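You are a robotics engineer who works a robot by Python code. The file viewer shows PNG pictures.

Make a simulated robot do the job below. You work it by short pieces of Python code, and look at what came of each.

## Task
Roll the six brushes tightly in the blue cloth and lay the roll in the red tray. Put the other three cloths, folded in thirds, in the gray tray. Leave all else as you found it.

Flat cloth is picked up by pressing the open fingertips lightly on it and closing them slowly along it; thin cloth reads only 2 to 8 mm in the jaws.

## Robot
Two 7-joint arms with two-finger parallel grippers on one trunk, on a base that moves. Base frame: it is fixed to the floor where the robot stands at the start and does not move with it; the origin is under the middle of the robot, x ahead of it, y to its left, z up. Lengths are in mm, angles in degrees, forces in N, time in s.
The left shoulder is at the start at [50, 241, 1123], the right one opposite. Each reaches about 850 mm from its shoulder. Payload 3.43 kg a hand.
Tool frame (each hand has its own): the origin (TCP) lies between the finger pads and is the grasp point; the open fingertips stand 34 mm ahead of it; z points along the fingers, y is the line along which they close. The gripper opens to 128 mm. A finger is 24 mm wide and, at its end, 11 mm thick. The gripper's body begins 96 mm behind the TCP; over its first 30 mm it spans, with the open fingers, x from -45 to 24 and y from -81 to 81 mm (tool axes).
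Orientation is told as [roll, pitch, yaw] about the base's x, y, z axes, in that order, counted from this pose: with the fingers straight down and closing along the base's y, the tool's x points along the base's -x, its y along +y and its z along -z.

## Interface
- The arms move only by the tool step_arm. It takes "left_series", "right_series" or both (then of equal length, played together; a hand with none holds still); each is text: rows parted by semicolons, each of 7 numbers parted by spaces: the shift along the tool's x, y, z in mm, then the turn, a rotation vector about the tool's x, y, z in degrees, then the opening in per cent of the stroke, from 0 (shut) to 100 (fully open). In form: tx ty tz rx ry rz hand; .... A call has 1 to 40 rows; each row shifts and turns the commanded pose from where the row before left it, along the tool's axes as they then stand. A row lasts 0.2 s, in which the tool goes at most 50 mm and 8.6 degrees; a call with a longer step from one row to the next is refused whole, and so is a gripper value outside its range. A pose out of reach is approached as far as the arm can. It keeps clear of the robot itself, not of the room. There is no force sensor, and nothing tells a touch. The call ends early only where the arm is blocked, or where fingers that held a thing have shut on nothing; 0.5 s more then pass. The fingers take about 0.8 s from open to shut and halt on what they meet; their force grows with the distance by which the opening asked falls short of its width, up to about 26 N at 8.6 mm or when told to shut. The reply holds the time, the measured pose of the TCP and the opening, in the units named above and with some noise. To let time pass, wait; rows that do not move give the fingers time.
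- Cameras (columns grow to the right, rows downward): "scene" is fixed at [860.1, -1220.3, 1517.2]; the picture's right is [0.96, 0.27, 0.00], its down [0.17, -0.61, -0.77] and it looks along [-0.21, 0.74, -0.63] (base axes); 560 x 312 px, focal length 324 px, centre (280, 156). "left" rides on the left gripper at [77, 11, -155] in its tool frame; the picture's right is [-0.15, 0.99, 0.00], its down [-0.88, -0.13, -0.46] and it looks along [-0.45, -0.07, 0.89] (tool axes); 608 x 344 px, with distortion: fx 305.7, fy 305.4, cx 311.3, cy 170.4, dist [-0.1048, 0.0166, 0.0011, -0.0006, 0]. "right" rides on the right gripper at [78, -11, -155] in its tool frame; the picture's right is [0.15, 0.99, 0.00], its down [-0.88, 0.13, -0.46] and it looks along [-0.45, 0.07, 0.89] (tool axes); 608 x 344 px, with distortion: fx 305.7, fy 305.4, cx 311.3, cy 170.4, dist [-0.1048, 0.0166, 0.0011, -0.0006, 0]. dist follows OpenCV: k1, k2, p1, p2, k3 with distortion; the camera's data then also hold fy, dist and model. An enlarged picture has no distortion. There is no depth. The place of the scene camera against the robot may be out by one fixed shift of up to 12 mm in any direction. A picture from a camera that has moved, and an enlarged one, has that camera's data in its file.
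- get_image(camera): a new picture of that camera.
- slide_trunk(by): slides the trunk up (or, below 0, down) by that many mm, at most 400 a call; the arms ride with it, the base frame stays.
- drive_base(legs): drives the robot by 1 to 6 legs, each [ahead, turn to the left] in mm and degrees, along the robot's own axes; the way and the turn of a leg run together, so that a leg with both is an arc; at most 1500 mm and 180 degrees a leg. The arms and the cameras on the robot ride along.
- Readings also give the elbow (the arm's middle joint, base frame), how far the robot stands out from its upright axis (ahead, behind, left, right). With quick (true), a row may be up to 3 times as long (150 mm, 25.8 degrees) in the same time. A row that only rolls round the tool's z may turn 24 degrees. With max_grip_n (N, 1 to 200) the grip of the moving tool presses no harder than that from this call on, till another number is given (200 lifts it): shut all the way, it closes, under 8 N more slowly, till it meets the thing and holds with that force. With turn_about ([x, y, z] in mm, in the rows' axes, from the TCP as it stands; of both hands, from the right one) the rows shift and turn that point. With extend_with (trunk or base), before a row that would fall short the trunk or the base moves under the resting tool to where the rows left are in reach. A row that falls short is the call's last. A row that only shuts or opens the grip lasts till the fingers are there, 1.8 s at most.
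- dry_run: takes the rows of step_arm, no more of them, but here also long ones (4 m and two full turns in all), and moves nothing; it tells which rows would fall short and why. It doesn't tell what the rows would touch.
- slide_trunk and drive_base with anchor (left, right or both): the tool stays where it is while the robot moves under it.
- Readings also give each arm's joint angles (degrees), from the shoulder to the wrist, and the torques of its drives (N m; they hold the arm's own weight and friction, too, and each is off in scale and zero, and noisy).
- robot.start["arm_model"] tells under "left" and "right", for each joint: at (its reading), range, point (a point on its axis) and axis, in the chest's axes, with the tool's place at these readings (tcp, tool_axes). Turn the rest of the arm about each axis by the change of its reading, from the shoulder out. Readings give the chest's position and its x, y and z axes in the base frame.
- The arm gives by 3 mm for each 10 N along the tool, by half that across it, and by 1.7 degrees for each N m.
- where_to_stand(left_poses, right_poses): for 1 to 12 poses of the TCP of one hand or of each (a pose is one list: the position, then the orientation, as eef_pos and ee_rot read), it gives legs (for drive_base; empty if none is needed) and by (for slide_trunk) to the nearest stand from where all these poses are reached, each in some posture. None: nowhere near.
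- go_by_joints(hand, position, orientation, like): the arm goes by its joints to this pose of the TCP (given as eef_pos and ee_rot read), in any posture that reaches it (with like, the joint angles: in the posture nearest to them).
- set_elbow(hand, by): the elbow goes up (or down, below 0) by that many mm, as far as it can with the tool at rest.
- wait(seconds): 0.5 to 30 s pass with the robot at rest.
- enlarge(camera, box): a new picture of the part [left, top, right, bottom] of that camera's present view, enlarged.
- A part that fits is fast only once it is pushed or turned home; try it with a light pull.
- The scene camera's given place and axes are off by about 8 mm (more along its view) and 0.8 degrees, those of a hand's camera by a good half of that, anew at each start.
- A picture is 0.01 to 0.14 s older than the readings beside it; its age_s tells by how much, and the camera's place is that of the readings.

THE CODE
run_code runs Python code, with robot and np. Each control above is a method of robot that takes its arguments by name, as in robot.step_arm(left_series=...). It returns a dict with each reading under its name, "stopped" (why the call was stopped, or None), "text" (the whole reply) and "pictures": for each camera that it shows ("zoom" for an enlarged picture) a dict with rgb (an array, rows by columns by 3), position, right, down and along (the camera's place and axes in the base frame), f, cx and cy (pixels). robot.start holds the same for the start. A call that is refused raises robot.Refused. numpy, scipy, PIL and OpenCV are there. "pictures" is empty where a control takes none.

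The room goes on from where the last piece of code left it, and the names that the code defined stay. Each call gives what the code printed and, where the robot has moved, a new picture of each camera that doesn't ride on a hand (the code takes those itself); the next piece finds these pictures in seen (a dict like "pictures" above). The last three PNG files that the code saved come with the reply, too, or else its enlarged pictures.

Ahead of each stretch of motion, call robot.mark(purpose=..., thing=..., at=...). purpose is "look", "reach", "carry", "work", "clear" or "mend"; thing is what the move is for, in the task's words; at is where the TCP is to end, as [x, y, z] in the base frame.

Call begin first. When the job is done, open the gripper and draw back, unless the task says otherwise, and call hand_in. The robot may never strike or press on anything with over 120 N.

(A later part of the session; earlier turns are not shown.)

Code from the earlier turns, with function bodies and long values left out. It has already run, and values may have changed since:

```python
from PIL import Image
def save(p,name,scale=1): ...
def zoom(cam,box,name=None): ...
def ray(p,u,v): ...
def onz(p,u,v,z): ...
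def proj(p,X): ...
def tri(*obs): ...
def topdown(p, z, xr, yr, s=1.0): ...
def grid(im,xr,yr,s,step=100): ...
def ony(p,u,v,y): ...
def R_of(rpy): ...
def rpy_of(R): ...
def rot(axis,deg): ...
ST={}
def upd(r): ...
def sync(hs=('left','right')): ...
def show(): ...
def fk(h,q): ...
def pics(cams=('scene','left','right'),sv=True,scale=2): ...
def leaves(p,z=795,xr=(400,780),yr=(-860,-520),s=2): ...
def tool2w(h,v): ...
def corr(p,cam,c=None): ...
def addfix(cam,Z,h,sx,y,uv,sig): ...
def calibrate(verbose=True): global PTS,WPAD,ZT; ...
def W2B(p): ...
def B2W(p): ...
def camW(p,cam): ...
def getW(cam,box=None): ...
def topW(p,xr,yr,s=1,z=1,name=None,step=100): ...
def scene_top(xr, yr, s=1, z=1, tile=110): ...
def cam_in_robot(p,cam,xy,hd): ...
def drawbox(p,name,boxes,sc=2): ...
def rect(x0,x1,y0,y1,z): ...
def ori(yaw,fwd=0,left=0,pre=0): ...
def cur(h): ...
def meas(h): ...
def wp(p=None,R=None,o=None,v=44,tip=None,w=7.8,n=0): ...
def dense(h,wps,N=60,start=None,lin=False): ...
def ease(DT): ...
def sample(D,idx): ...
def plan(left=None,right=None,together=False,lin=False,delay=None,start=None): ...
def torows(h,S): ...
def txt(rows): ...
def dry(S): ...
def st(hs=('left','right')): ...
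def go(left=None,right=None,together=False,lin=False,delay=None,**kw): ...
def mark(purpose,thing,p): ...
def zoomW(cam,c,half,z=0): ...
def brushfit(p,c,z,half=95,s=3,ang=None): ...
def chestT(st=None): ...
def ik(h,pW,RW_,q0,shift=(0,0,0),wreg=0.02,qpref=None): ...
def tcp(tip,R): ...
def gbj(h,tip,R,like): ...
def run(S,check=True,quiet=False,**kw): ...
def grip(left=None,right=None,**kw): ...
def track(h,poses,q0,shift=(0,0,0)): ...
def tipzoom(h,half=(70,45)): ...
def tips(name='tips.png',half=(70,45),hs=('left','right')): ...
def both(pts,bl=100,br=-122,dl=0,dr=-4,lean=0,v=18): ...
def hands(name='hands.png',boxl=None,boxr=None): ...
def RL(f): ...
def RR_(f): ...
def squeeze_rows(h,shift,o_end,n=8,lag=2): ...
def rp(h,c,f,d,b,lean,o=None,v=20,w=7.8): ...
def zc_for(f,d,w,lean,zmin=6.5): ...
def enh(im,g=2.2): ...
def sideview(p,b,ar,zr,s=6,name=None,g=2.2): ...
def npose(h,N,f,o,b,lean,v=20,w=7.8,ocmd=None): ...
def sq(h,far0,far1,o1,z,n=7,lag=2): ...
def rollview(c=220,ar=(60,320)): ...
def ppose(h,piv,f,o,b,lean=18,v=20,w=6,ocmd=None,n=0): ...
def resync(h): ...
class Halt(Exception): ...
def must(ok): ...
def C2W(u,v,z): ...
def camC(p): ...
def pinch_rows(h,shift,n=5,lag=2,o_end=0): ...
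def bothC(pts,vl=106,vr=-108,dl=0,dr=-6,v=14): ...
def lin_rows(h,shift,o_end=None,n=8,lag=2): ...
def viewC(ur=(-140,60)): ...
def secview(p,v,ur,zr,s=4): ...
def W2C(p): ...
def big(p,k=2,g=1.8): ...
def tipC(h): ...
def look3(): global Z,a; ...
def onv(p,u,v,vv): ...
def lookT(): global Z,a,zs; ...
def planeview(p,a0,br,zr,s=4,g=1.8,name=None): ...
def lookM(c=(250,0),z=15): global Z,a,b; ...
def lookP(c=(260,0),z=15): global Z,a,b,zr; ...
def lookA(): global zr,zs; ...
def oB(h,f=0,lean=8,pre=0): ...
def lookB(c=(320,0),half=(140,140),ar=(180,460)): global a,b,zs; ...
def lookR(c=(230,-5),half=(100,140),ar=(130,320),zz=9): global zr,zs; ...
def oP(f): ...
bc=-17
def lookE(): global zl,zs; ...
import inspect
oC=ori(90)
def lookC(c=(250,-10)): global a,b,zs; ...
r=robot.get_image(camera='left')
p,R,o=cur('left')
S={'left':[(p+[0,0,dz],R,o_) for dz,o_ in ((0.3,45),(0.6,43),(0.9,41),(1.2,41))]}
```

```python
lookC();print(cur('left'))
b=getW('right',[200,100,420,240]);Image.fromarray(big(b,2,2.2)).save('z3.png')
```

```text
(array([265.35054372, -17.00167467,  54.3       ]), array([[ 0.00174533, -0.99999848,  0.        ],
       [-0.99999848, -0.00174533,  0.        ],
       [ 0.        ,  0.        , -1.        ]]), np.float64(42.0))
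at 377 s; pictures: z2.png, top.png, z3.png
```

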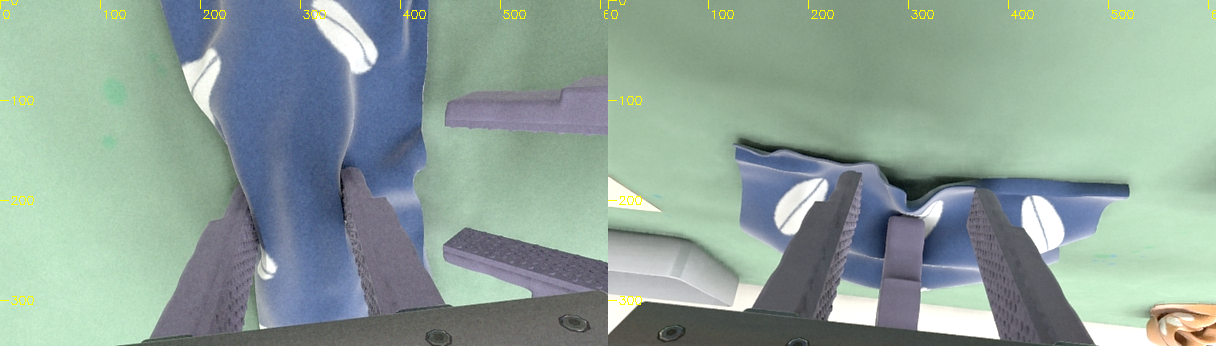

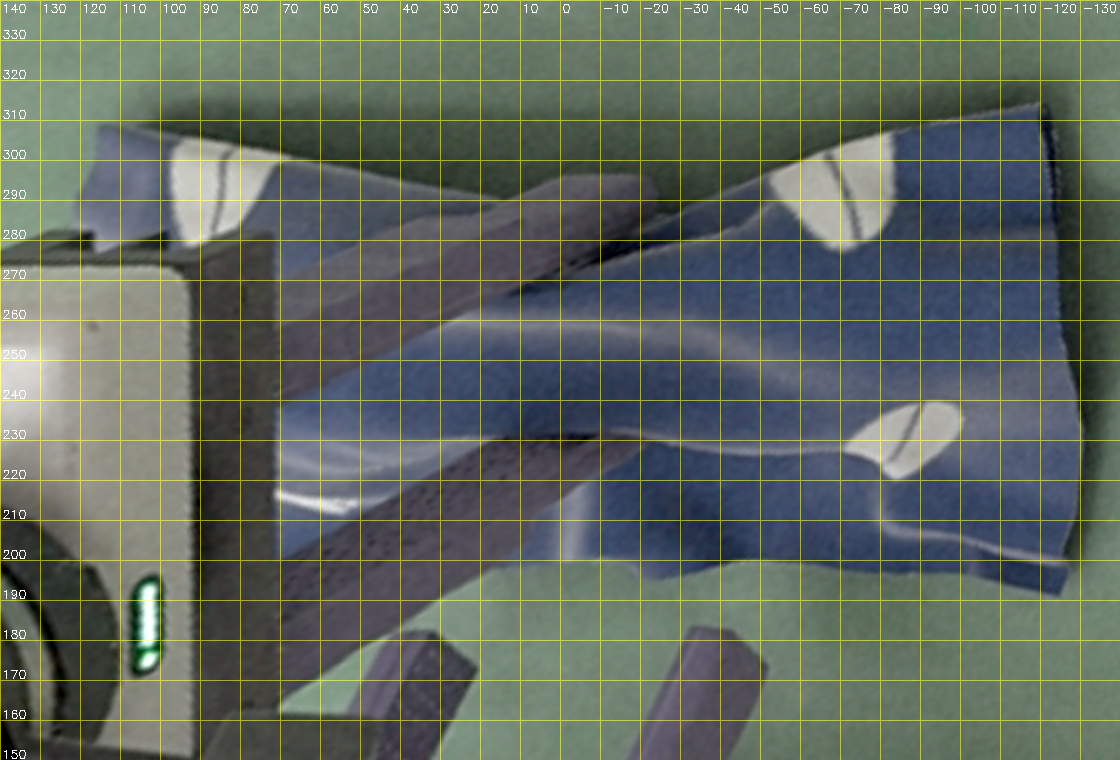

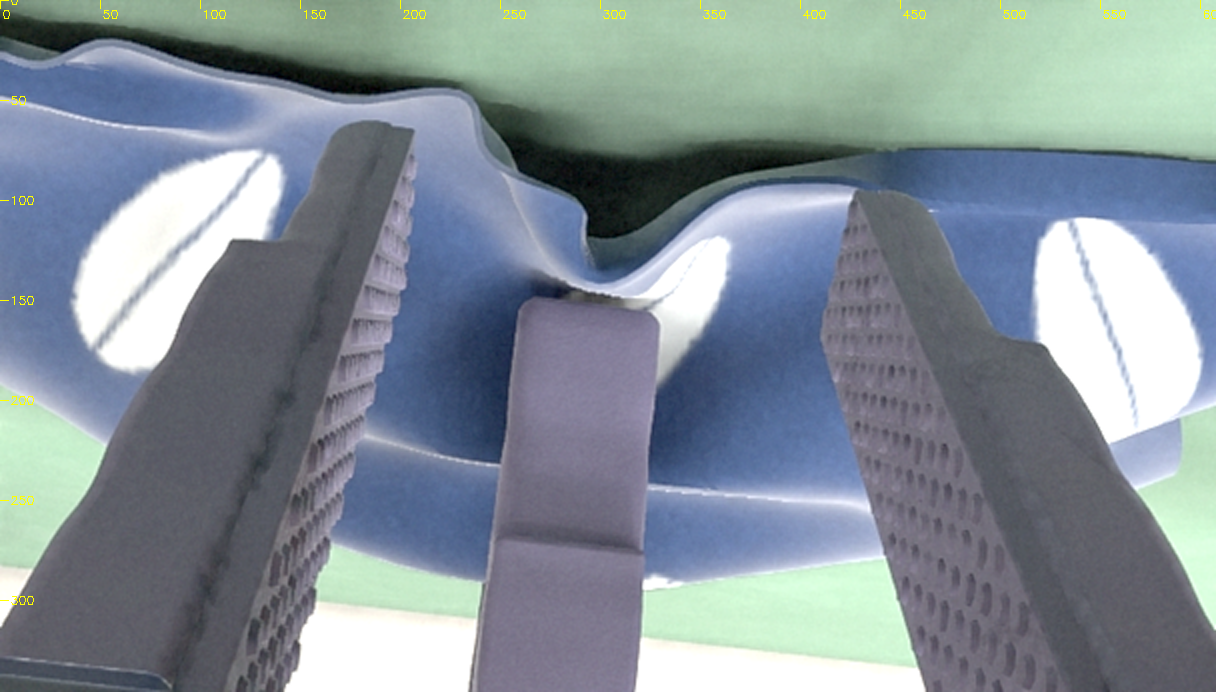

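```python
def ona(p,u,v,a0):
    P0=onz(p,u,v,0);P1=onz(p,u,v,50);t=(a0-P0[0])/(P1[0]-P0[0]);return P0+(P1-P0)*t
print('shoulder',[ona(b,u,v,246).round(0) for u,v in[(185,218),(248,231),(330,243),(430,250)]])
print('arch',[ona(b,u,v,268).round(0) for u,v in[(60,218),(170,272),(245,289),(325,294),(440,278),(580,238)]])
print('hem',[ona(b,u,v,208).round(0) for u,v in[(120,35),(230,45),(290,105),(300,120),(380,90),(450,76)]])
zs=zoomW('scene',(265,-40),(60,90),20);Image.fromarray(big(zs,2,2.4)).save('z1.png')
a=getW('left',[130,0,450,200]);Image.fromarray(big(a,2,2.0)).save('z2.png')
```

```text
shoulder [array([246., -52.,  46.]), array([246., -30.,  48.]), array([246.,  -1.,  48.]), array([246.,  35.,  46.])]
arch [array([268., -99.,  45.]), array([268., -56.,  60.]), array([268., -28.,  63.]), array([268.,   1.,  62.]), array([268.,  45.,  50.]), array([268., 102.,  27.])]
hem [array([208., -78.,  -0.]), array([208., -44.,  -2.]), array([208., -22.,  16.]), array([208., -19.,  21.]), array([208.,   6.,   6.]), array([208.,  29.,  -2.])]
at 377 s; pictures: z1.png, z2.png
```

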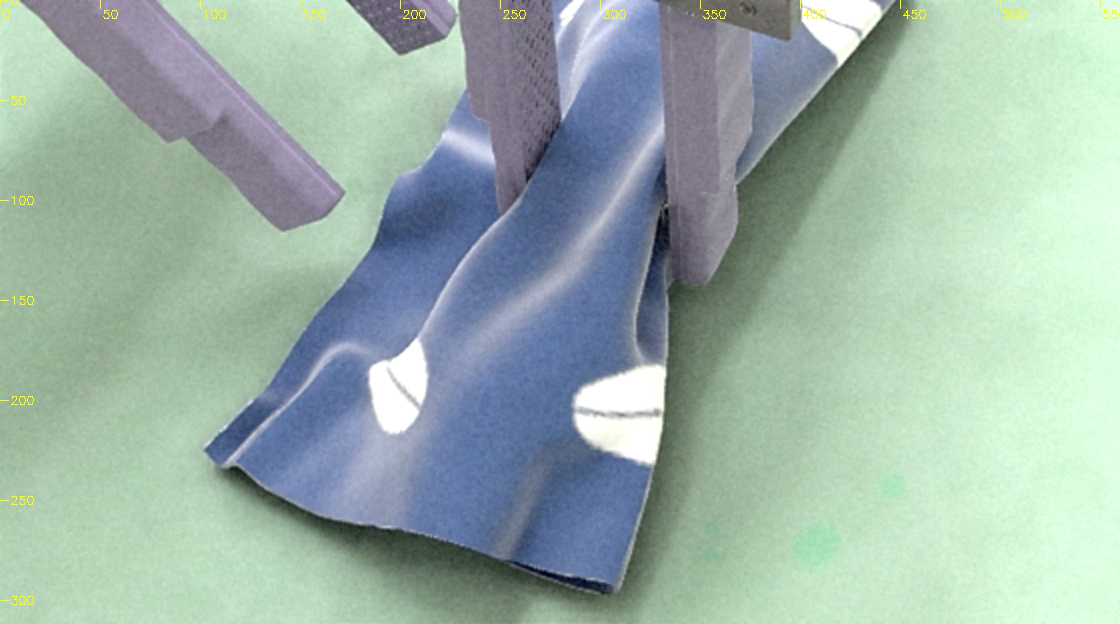

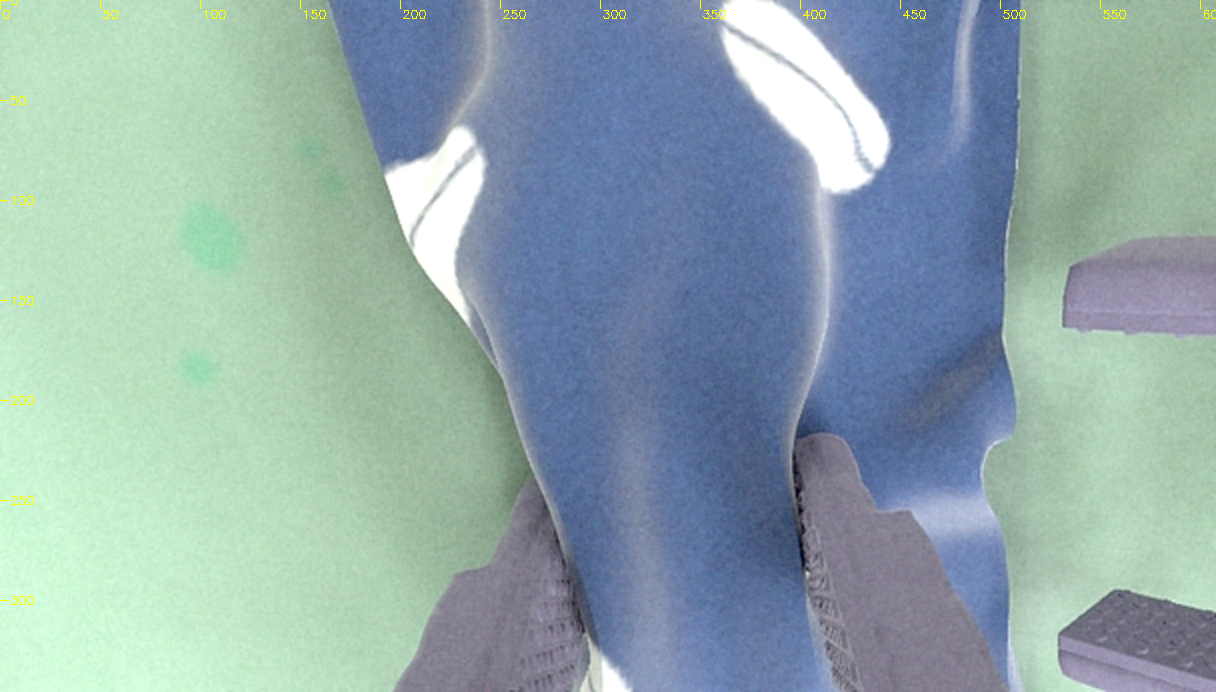

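```python
mark('reach','tail of the blue cloth',tcp([219,bc,9.5],oP(42)))
must(go(left=[wp(tip=[266,bc,16],R=oC,o=47,v=3),wp(tip=[266,bc,10.5],R=oC,o=50,v=3)],
        right=[wp(tip=[214,bc,30],R=oP(42),o=56,v=14),wp(tip=[219,bc,18],R=oP(42),v=7),wp(tip=[219,bc,9.5],R=oP(42),v=4)]))
lookC()
b=getW('right',[180,100,440,260]);Image.fromarray(big(b,2,2.2)).save('z2.png')
```

```text
left tip [265.8 -17.1  10.9] err [-0.1 -0.   0.4] rerr 0.1 open 50.2 q [97, 7, -108, 81, -80, 74, -18] t 378.7
right tip [220.7 -16.5  12.2] err [1.7 0.3 2.7] rerr 0.4 open 56.3 q [114, -8, -131, 124, -128, 71, -35] t 378.7
at 379 s; pictures: scene, z1.png, top.png, z2.png
```

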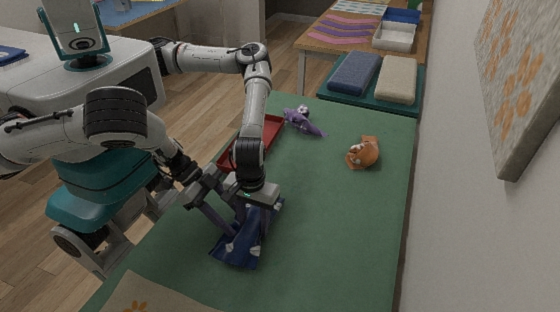

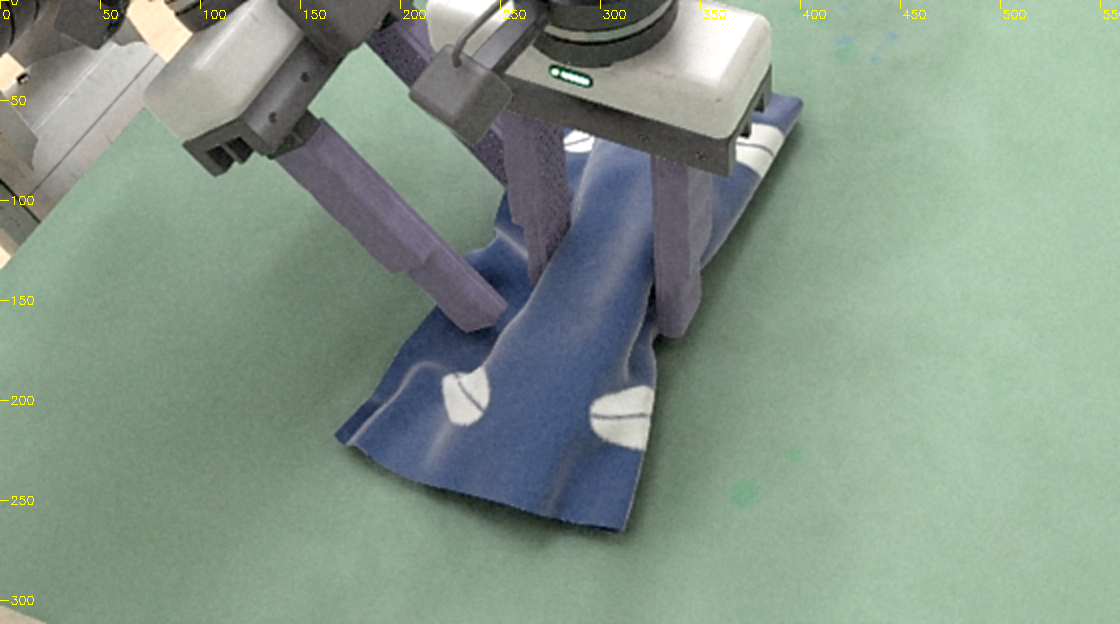

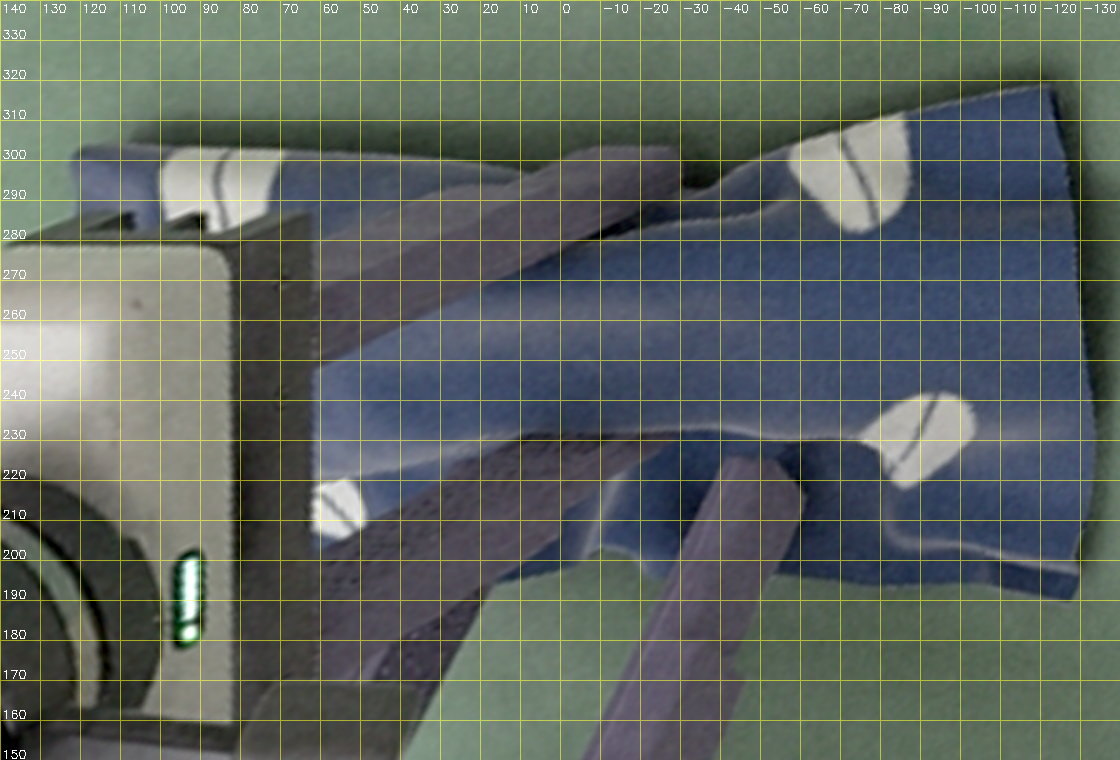

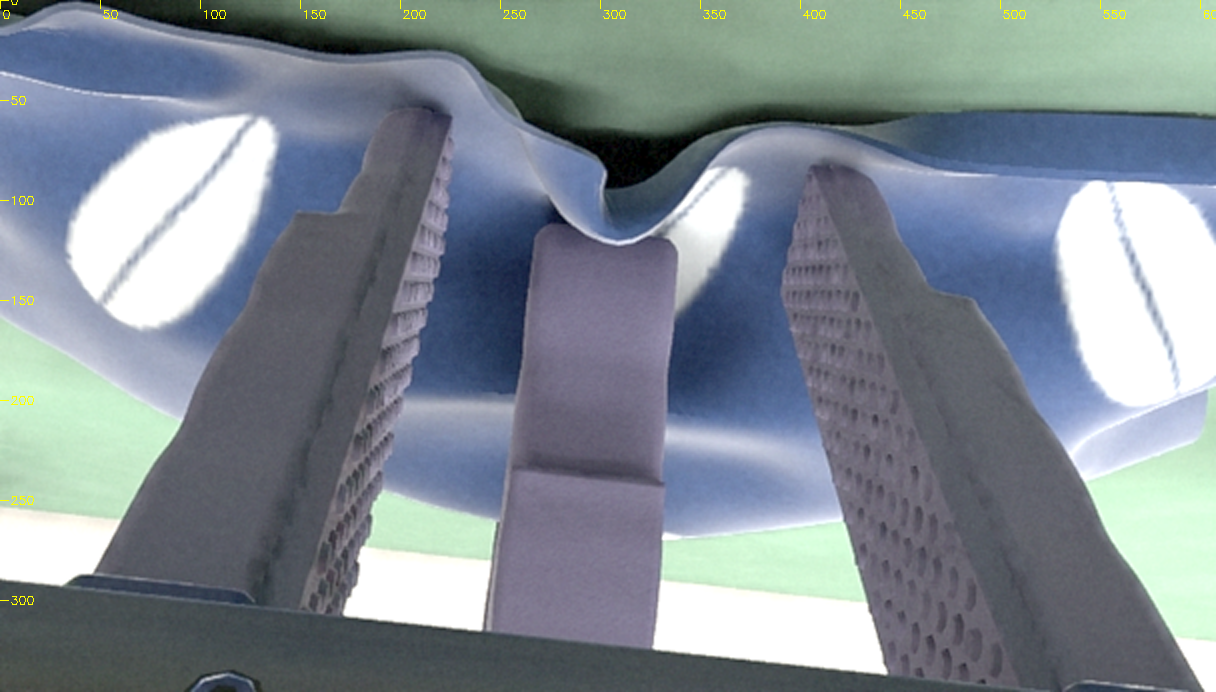

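```python
mark('work','draw the blue cloth snug round the brushes',tcp([191,bc,9.8],oP(42)))
must(go(right=[wp(tip=[191,bc,9.8],R=oP(42),v=6)]))
lookC()
b=getW('right',[180,100,440,260]);Image.fromarray(big(b,2,2.2)).save('z2.png')
```

```text
right tip [195.3 -16.8  12.6] err [4.1 0.  2.6] rerr 0.6 open 56.3 q [111, -8, -128, 127, -129, 78, -34] t 380.2
at 380 s; pictures: scene, z1.png, top.png, z2.png
```

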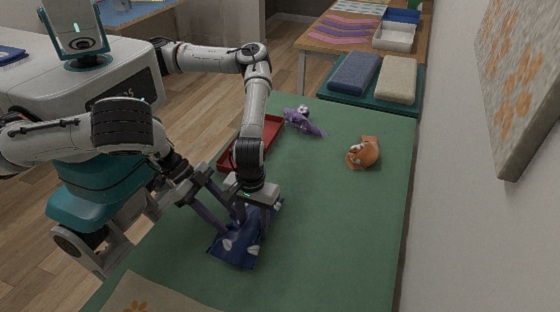

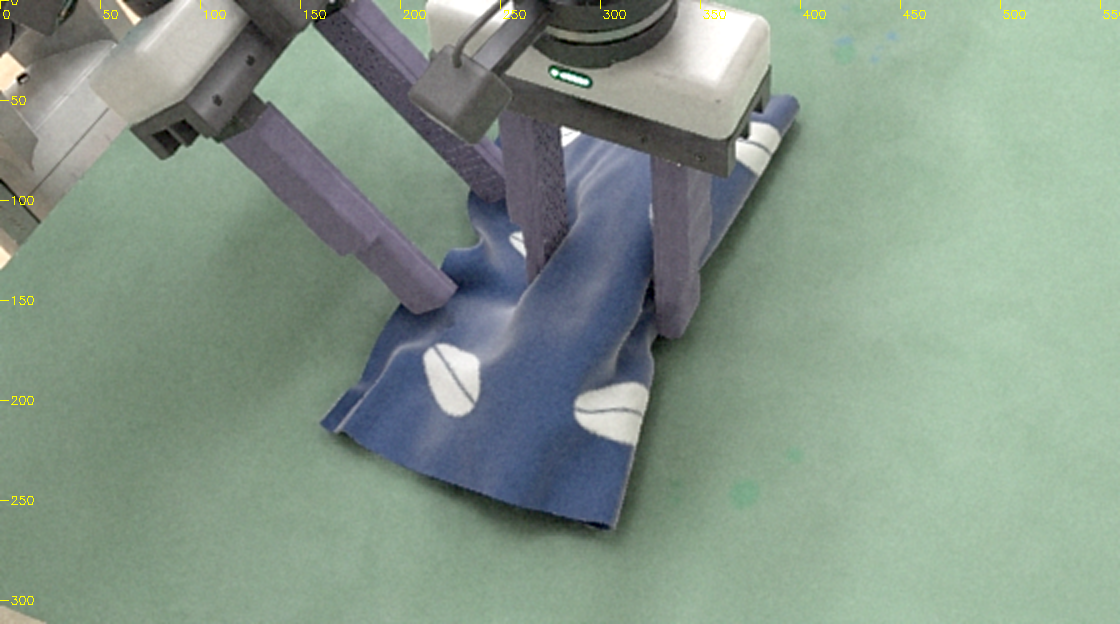

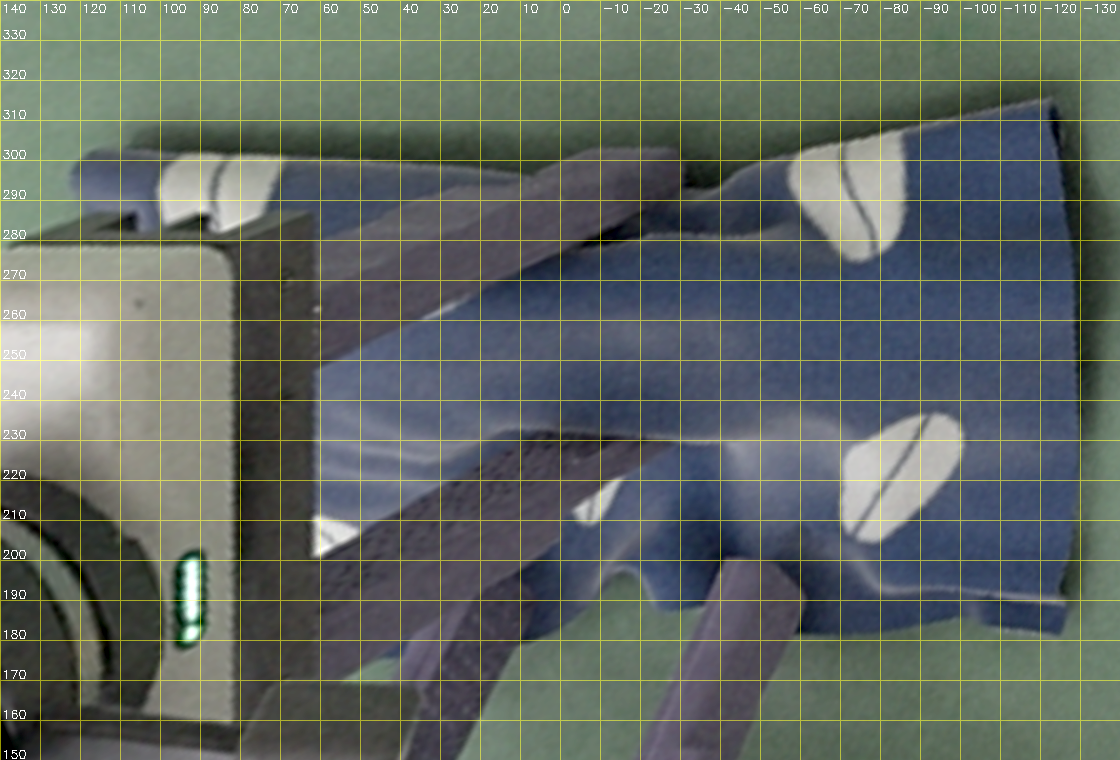

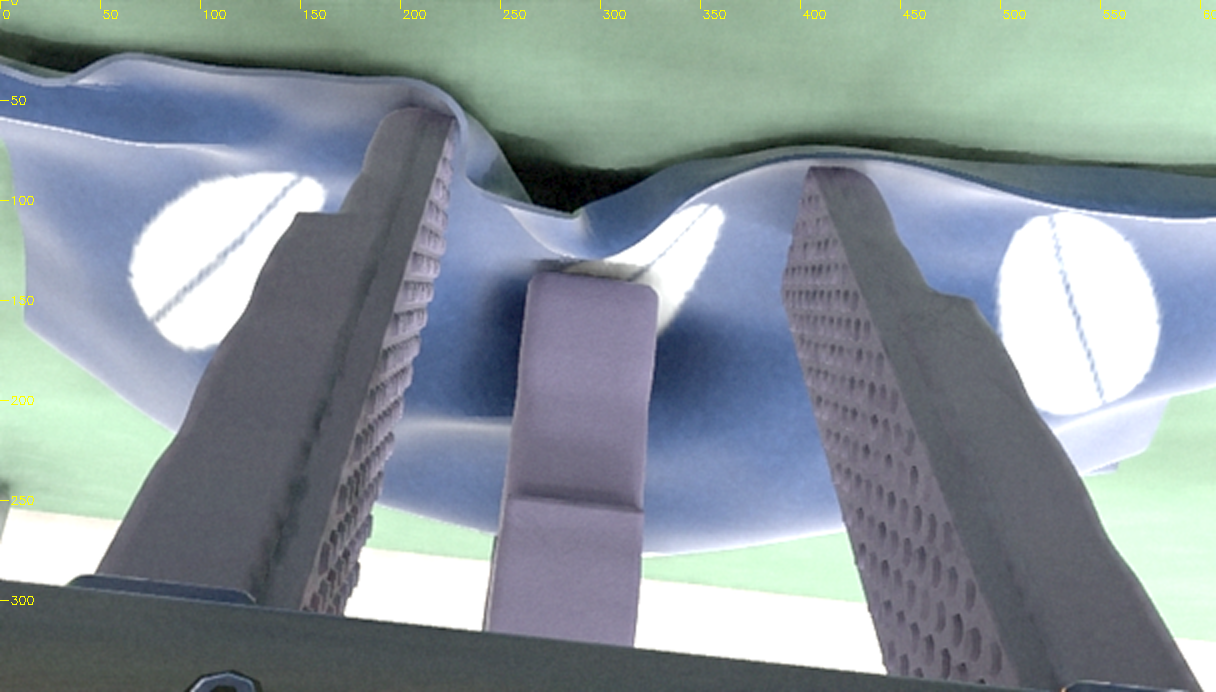

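```python
print('arch',[ona(b,u,v,268).round(0) for u,v in[(12,160),(90,215),(190,252),(245,266),(325,277),(420,263),(575,225)]])
print('shoulder',[ona(b,u,v,243).round(0) for u,v in[(195,212),(250,209)]])
print('leaf',[ona(b,u,v,230).round(0) for u,v in[(330,165),(280,131),(300,131)]])
a=getW('left',[130,0,480,340]);Image.fromarray(big(a,3,2.0)).save('z2.png')
zs=zoomW('scene',(255,-20),(60,70),20);Image.fromarray(big(zs,2,2.4)).save('z1.png')
print(ST['left_joint torques'] if 'left_joint torques' in ST else [k for k in ST])
```

```text
arch [array([ 268., -131.,   22.]), array([268., -96.,  41.]), array([268., -54.,  51.]), array([268., -31.,  54.]), array([268.,   2.,  55.]), array([268.,  42.,  44.]), array([268., 112.,  19.])]
shoulder [array([243., -52.,  41.]), array([243., -32.,  37.])]
leaf [array([230.,  -5.,  20.]), array([230., -25.,   9.]), array([230., -17.,   8.])]
[15.29, 0.66, 8.67, -3.83, -0.64, -0.1, -0.14]
at 380 s; pictures: z2.png, z1.png
```

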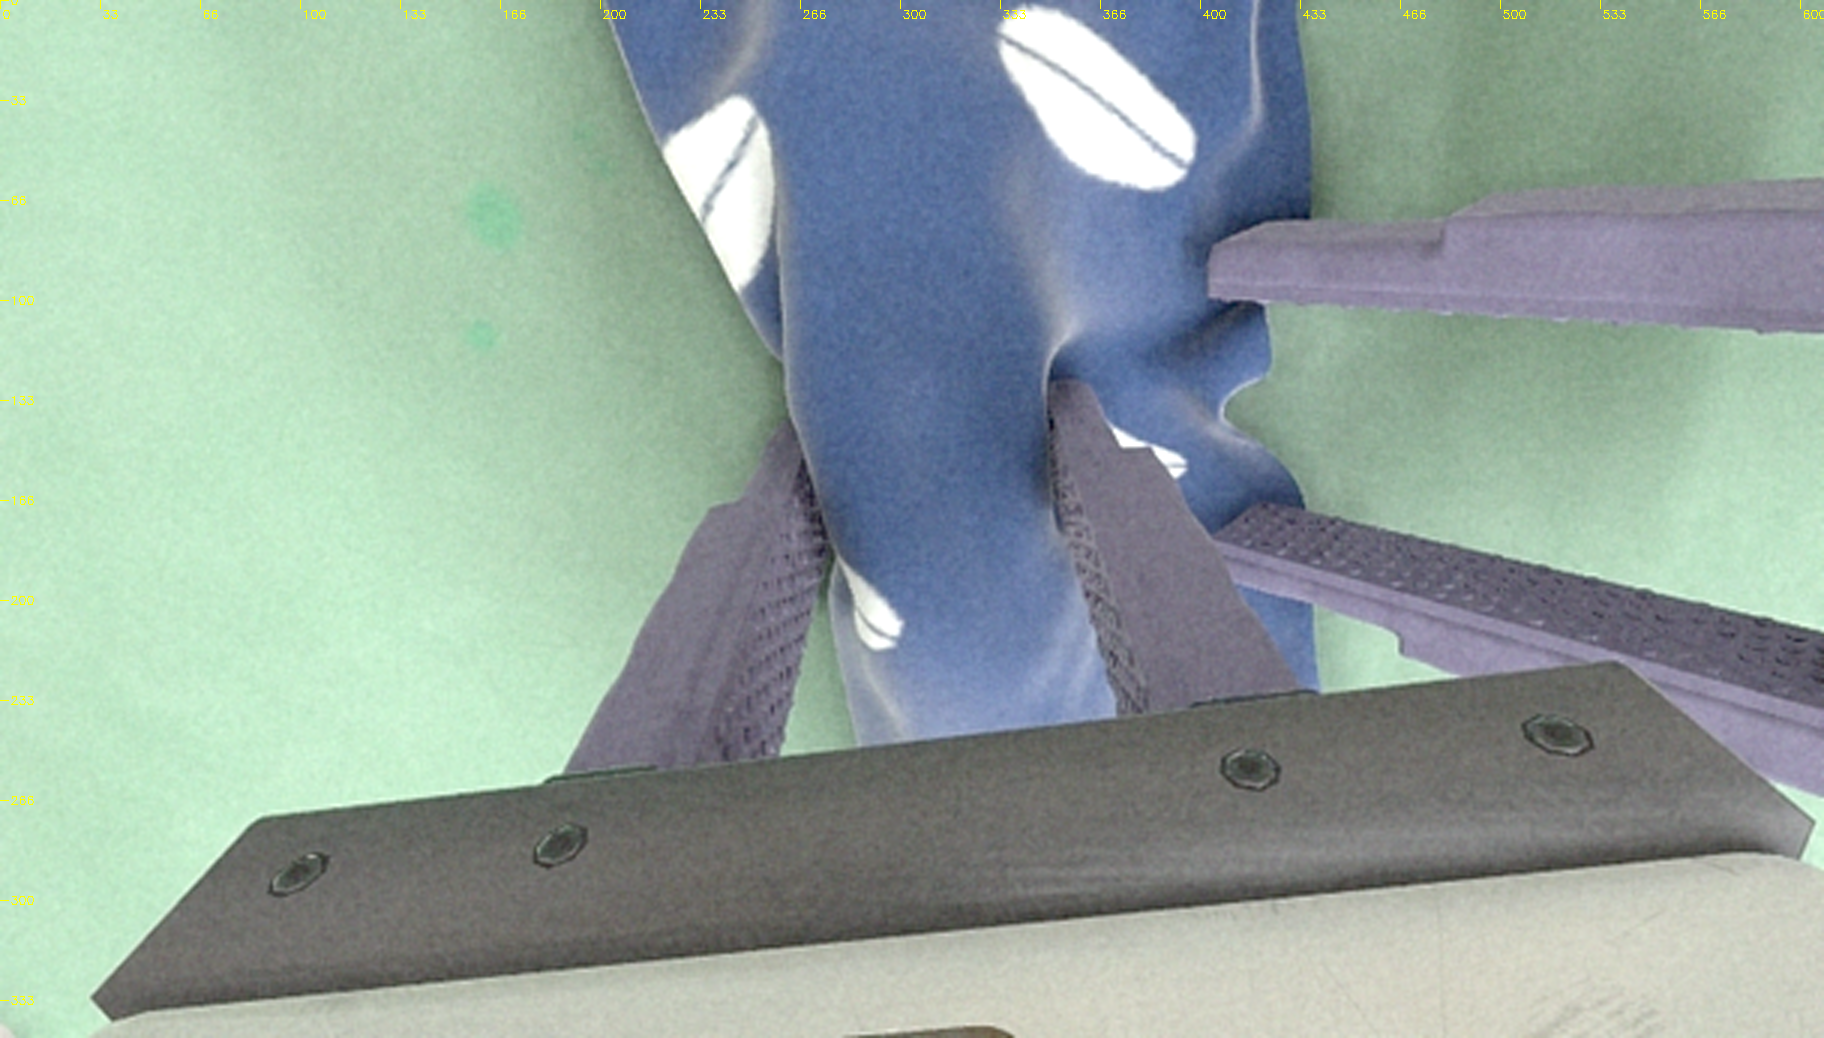

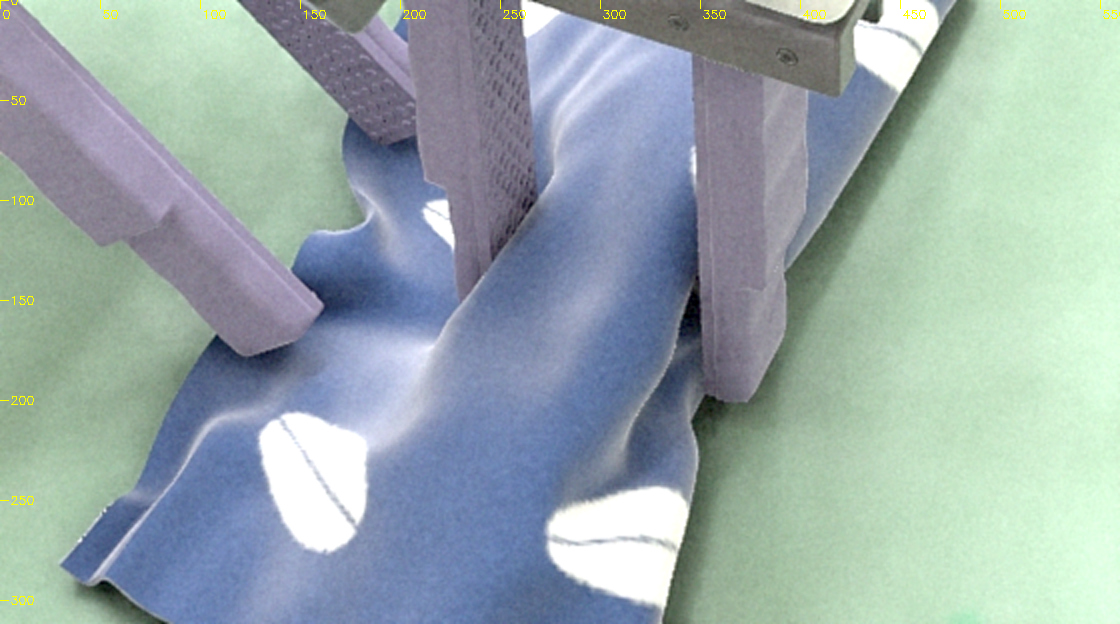

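```python
mark('work','draw the blue cloth snug round the brushes',tcp([173,bc,9.5],oP(42)))
must(go(left=[wp(tip=[262.5,bc,12],R=oC,o=57,v=2,n=2)],right=[wp(tip=[173,bc,9.5],R=oP(42),v=5)],delay={'right':4}))
lookC()
b=getW('right',[180,100,440,260]);Image.fromarray(big(b,2,2.2)).save('z2.png')
```

```text
left tip [262.2 -16.5  12. ] err [-0.3  0.3  0. ] rerr 0.2 open 57.3 q [97, 7, -108, 82, -80, 74, -18] t 382.3
right tip [176.4 -16.6  12.4] err [3.3 0.2 2.8] rerr 0.5 open 56.3 q [110, -10, -127, 129, -128, 80, -31] t 382.3
at 382 s; pictures: scene, z1.png, top.png, z2.png
```

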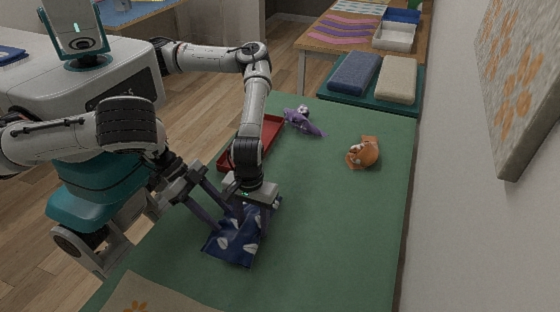

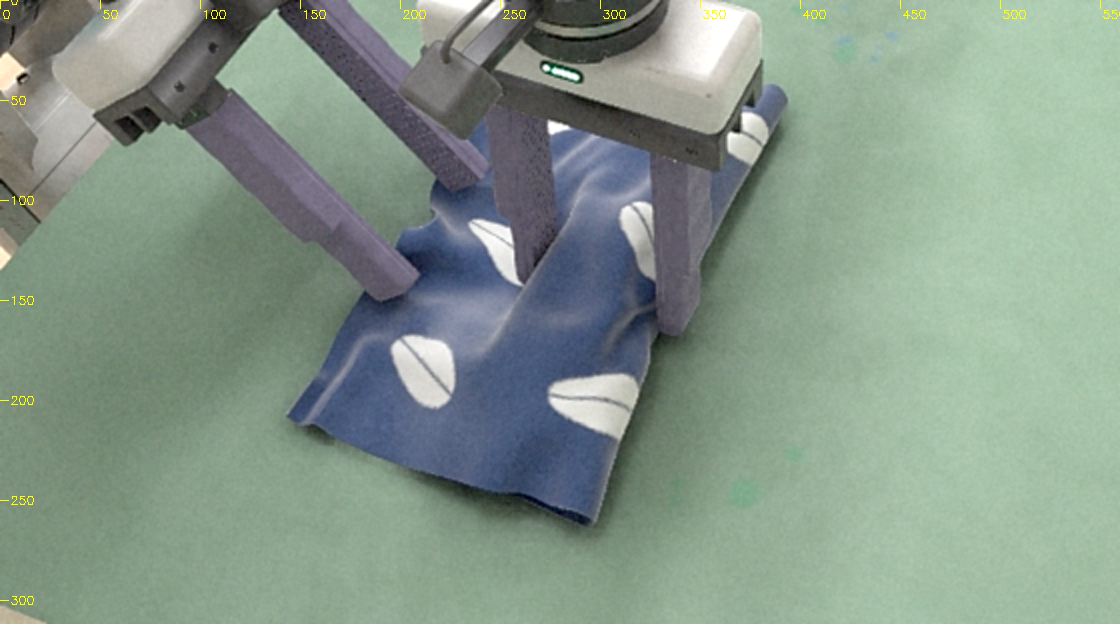

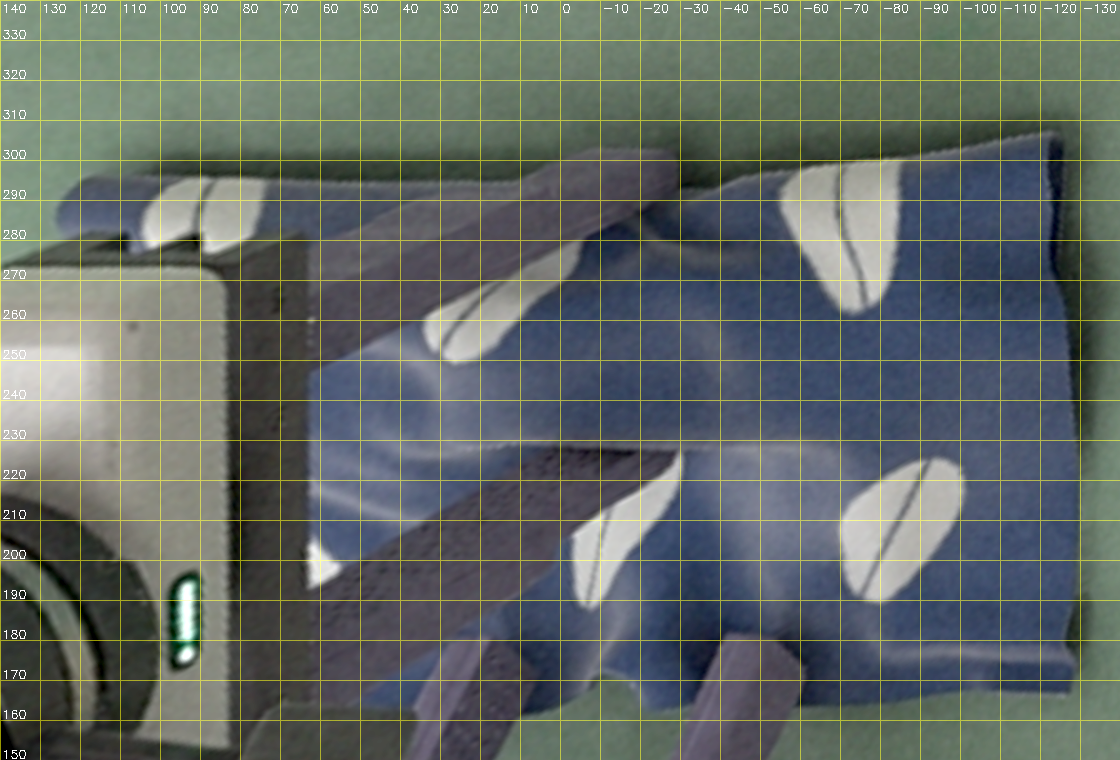

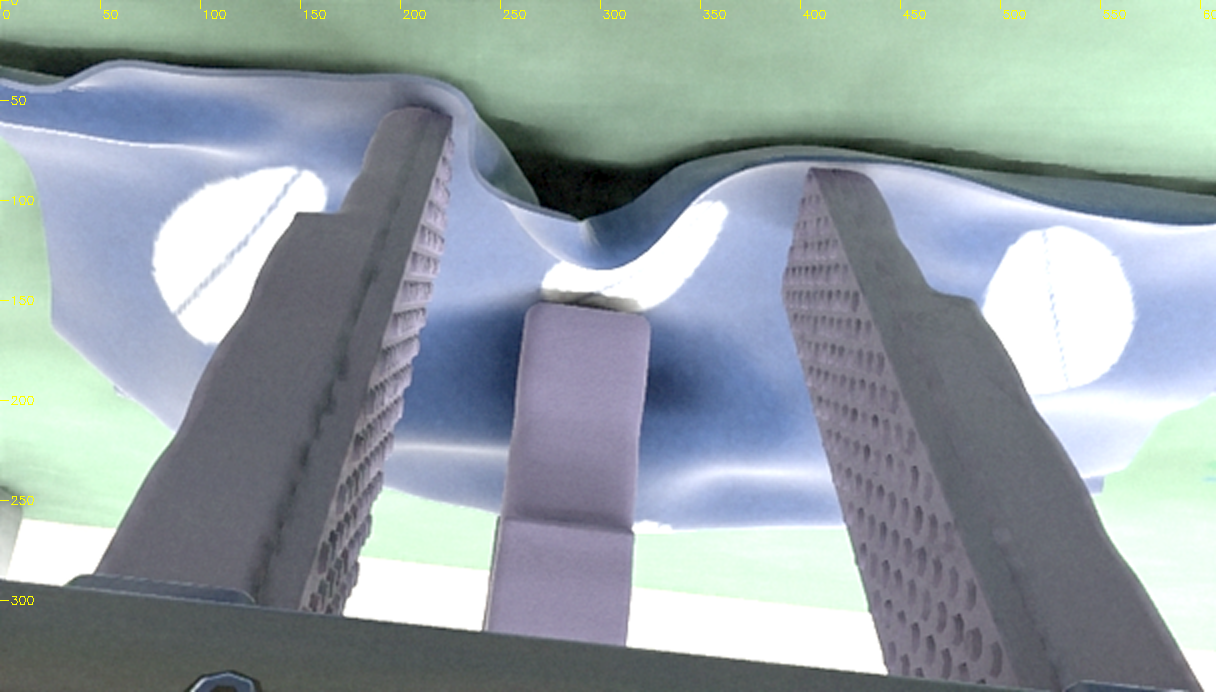

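```python
print('arch',[ona(b,u,v,268).round(0) for u,v in[(27,165),(90,218),(190,244),(245,258),(325,265),(420,262),(560,235)]])
print('shoulder',[ona(b,u,v,241).round(0) for u,v in[(200,223),(250,225),(330,241),(370,236)]])
a=getW('left',[130,0,480,270]);Image.fromarray(big(a,2,2.0)).save('z2.png')
zs=zoomW('scene',(255,-50),(60,90),20);Image.fromarray(big(zs,2,2.4)).save('z1.png')
```

```text
arch [array([ 268., -131.,   17.]), array([ 268., -100.,   37.]), array([268., -55.,  44.]), array([268., -31.,  47.]), array([268.,   4.,  46.]), array([268.,  47.,  39.]), array([268., 115.,  19.])]
shoulder [array([241., -51.,  40.]), array([241., -31.,  39.]), array([241.,   2.,  41.]), array([241.,  18.,  37.])]
at 382 s; pictures: z2.png, z1.png
```

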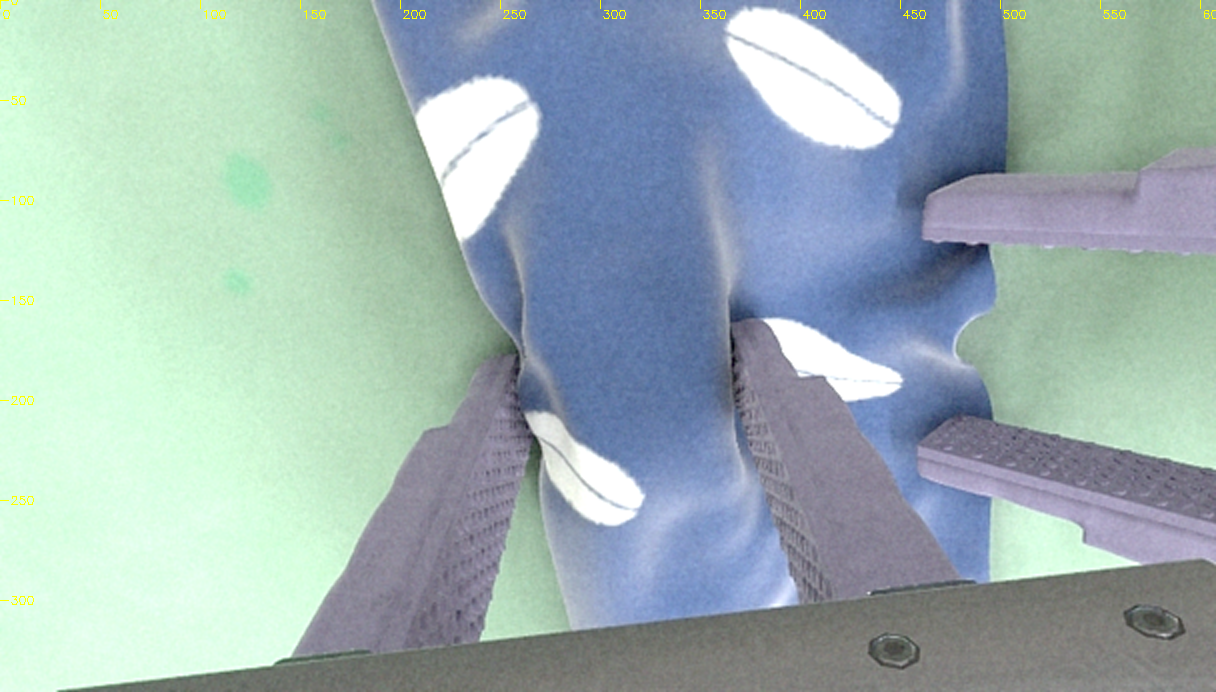

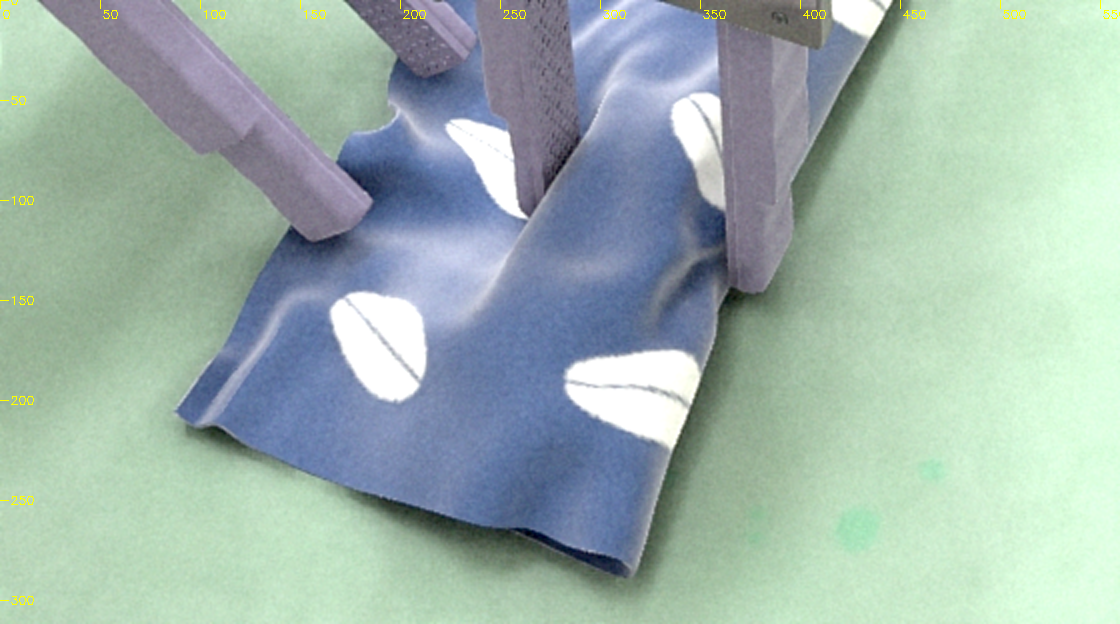

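```python
mark('work','draw the blue cloth snug round the brushes',tcp([153,bc,9.5],oP(38)))
must(go(left=[wp(tip=[263.5,bc,10.5],R=oC,o=54,v=1,n=2)],right=[wp(tip=[153,bc,9.0],R=oP(39),v=5)]))
lookC()
b=getW('right',[180,100,440,260]);Image.fromarray(big(b,2,2.2)).save('z2.png')
```

```text
left tip [261.7 -17.2  11. ] err [-1.6 -0.3  0.5] rerr 0.4 open 57.6 q [97, 7, -108, 82, -80, 74, -18] t 383.5
right tip [158.2 -17.   12.1] err [ 4.9 -0.2  2.9] rerr 0.8 open 56.3 q [110, -9, -125, 131, -126, 81, -31] t 383.5
at 386 s; pictures: scene, z1.png, top.png, z2.png
```

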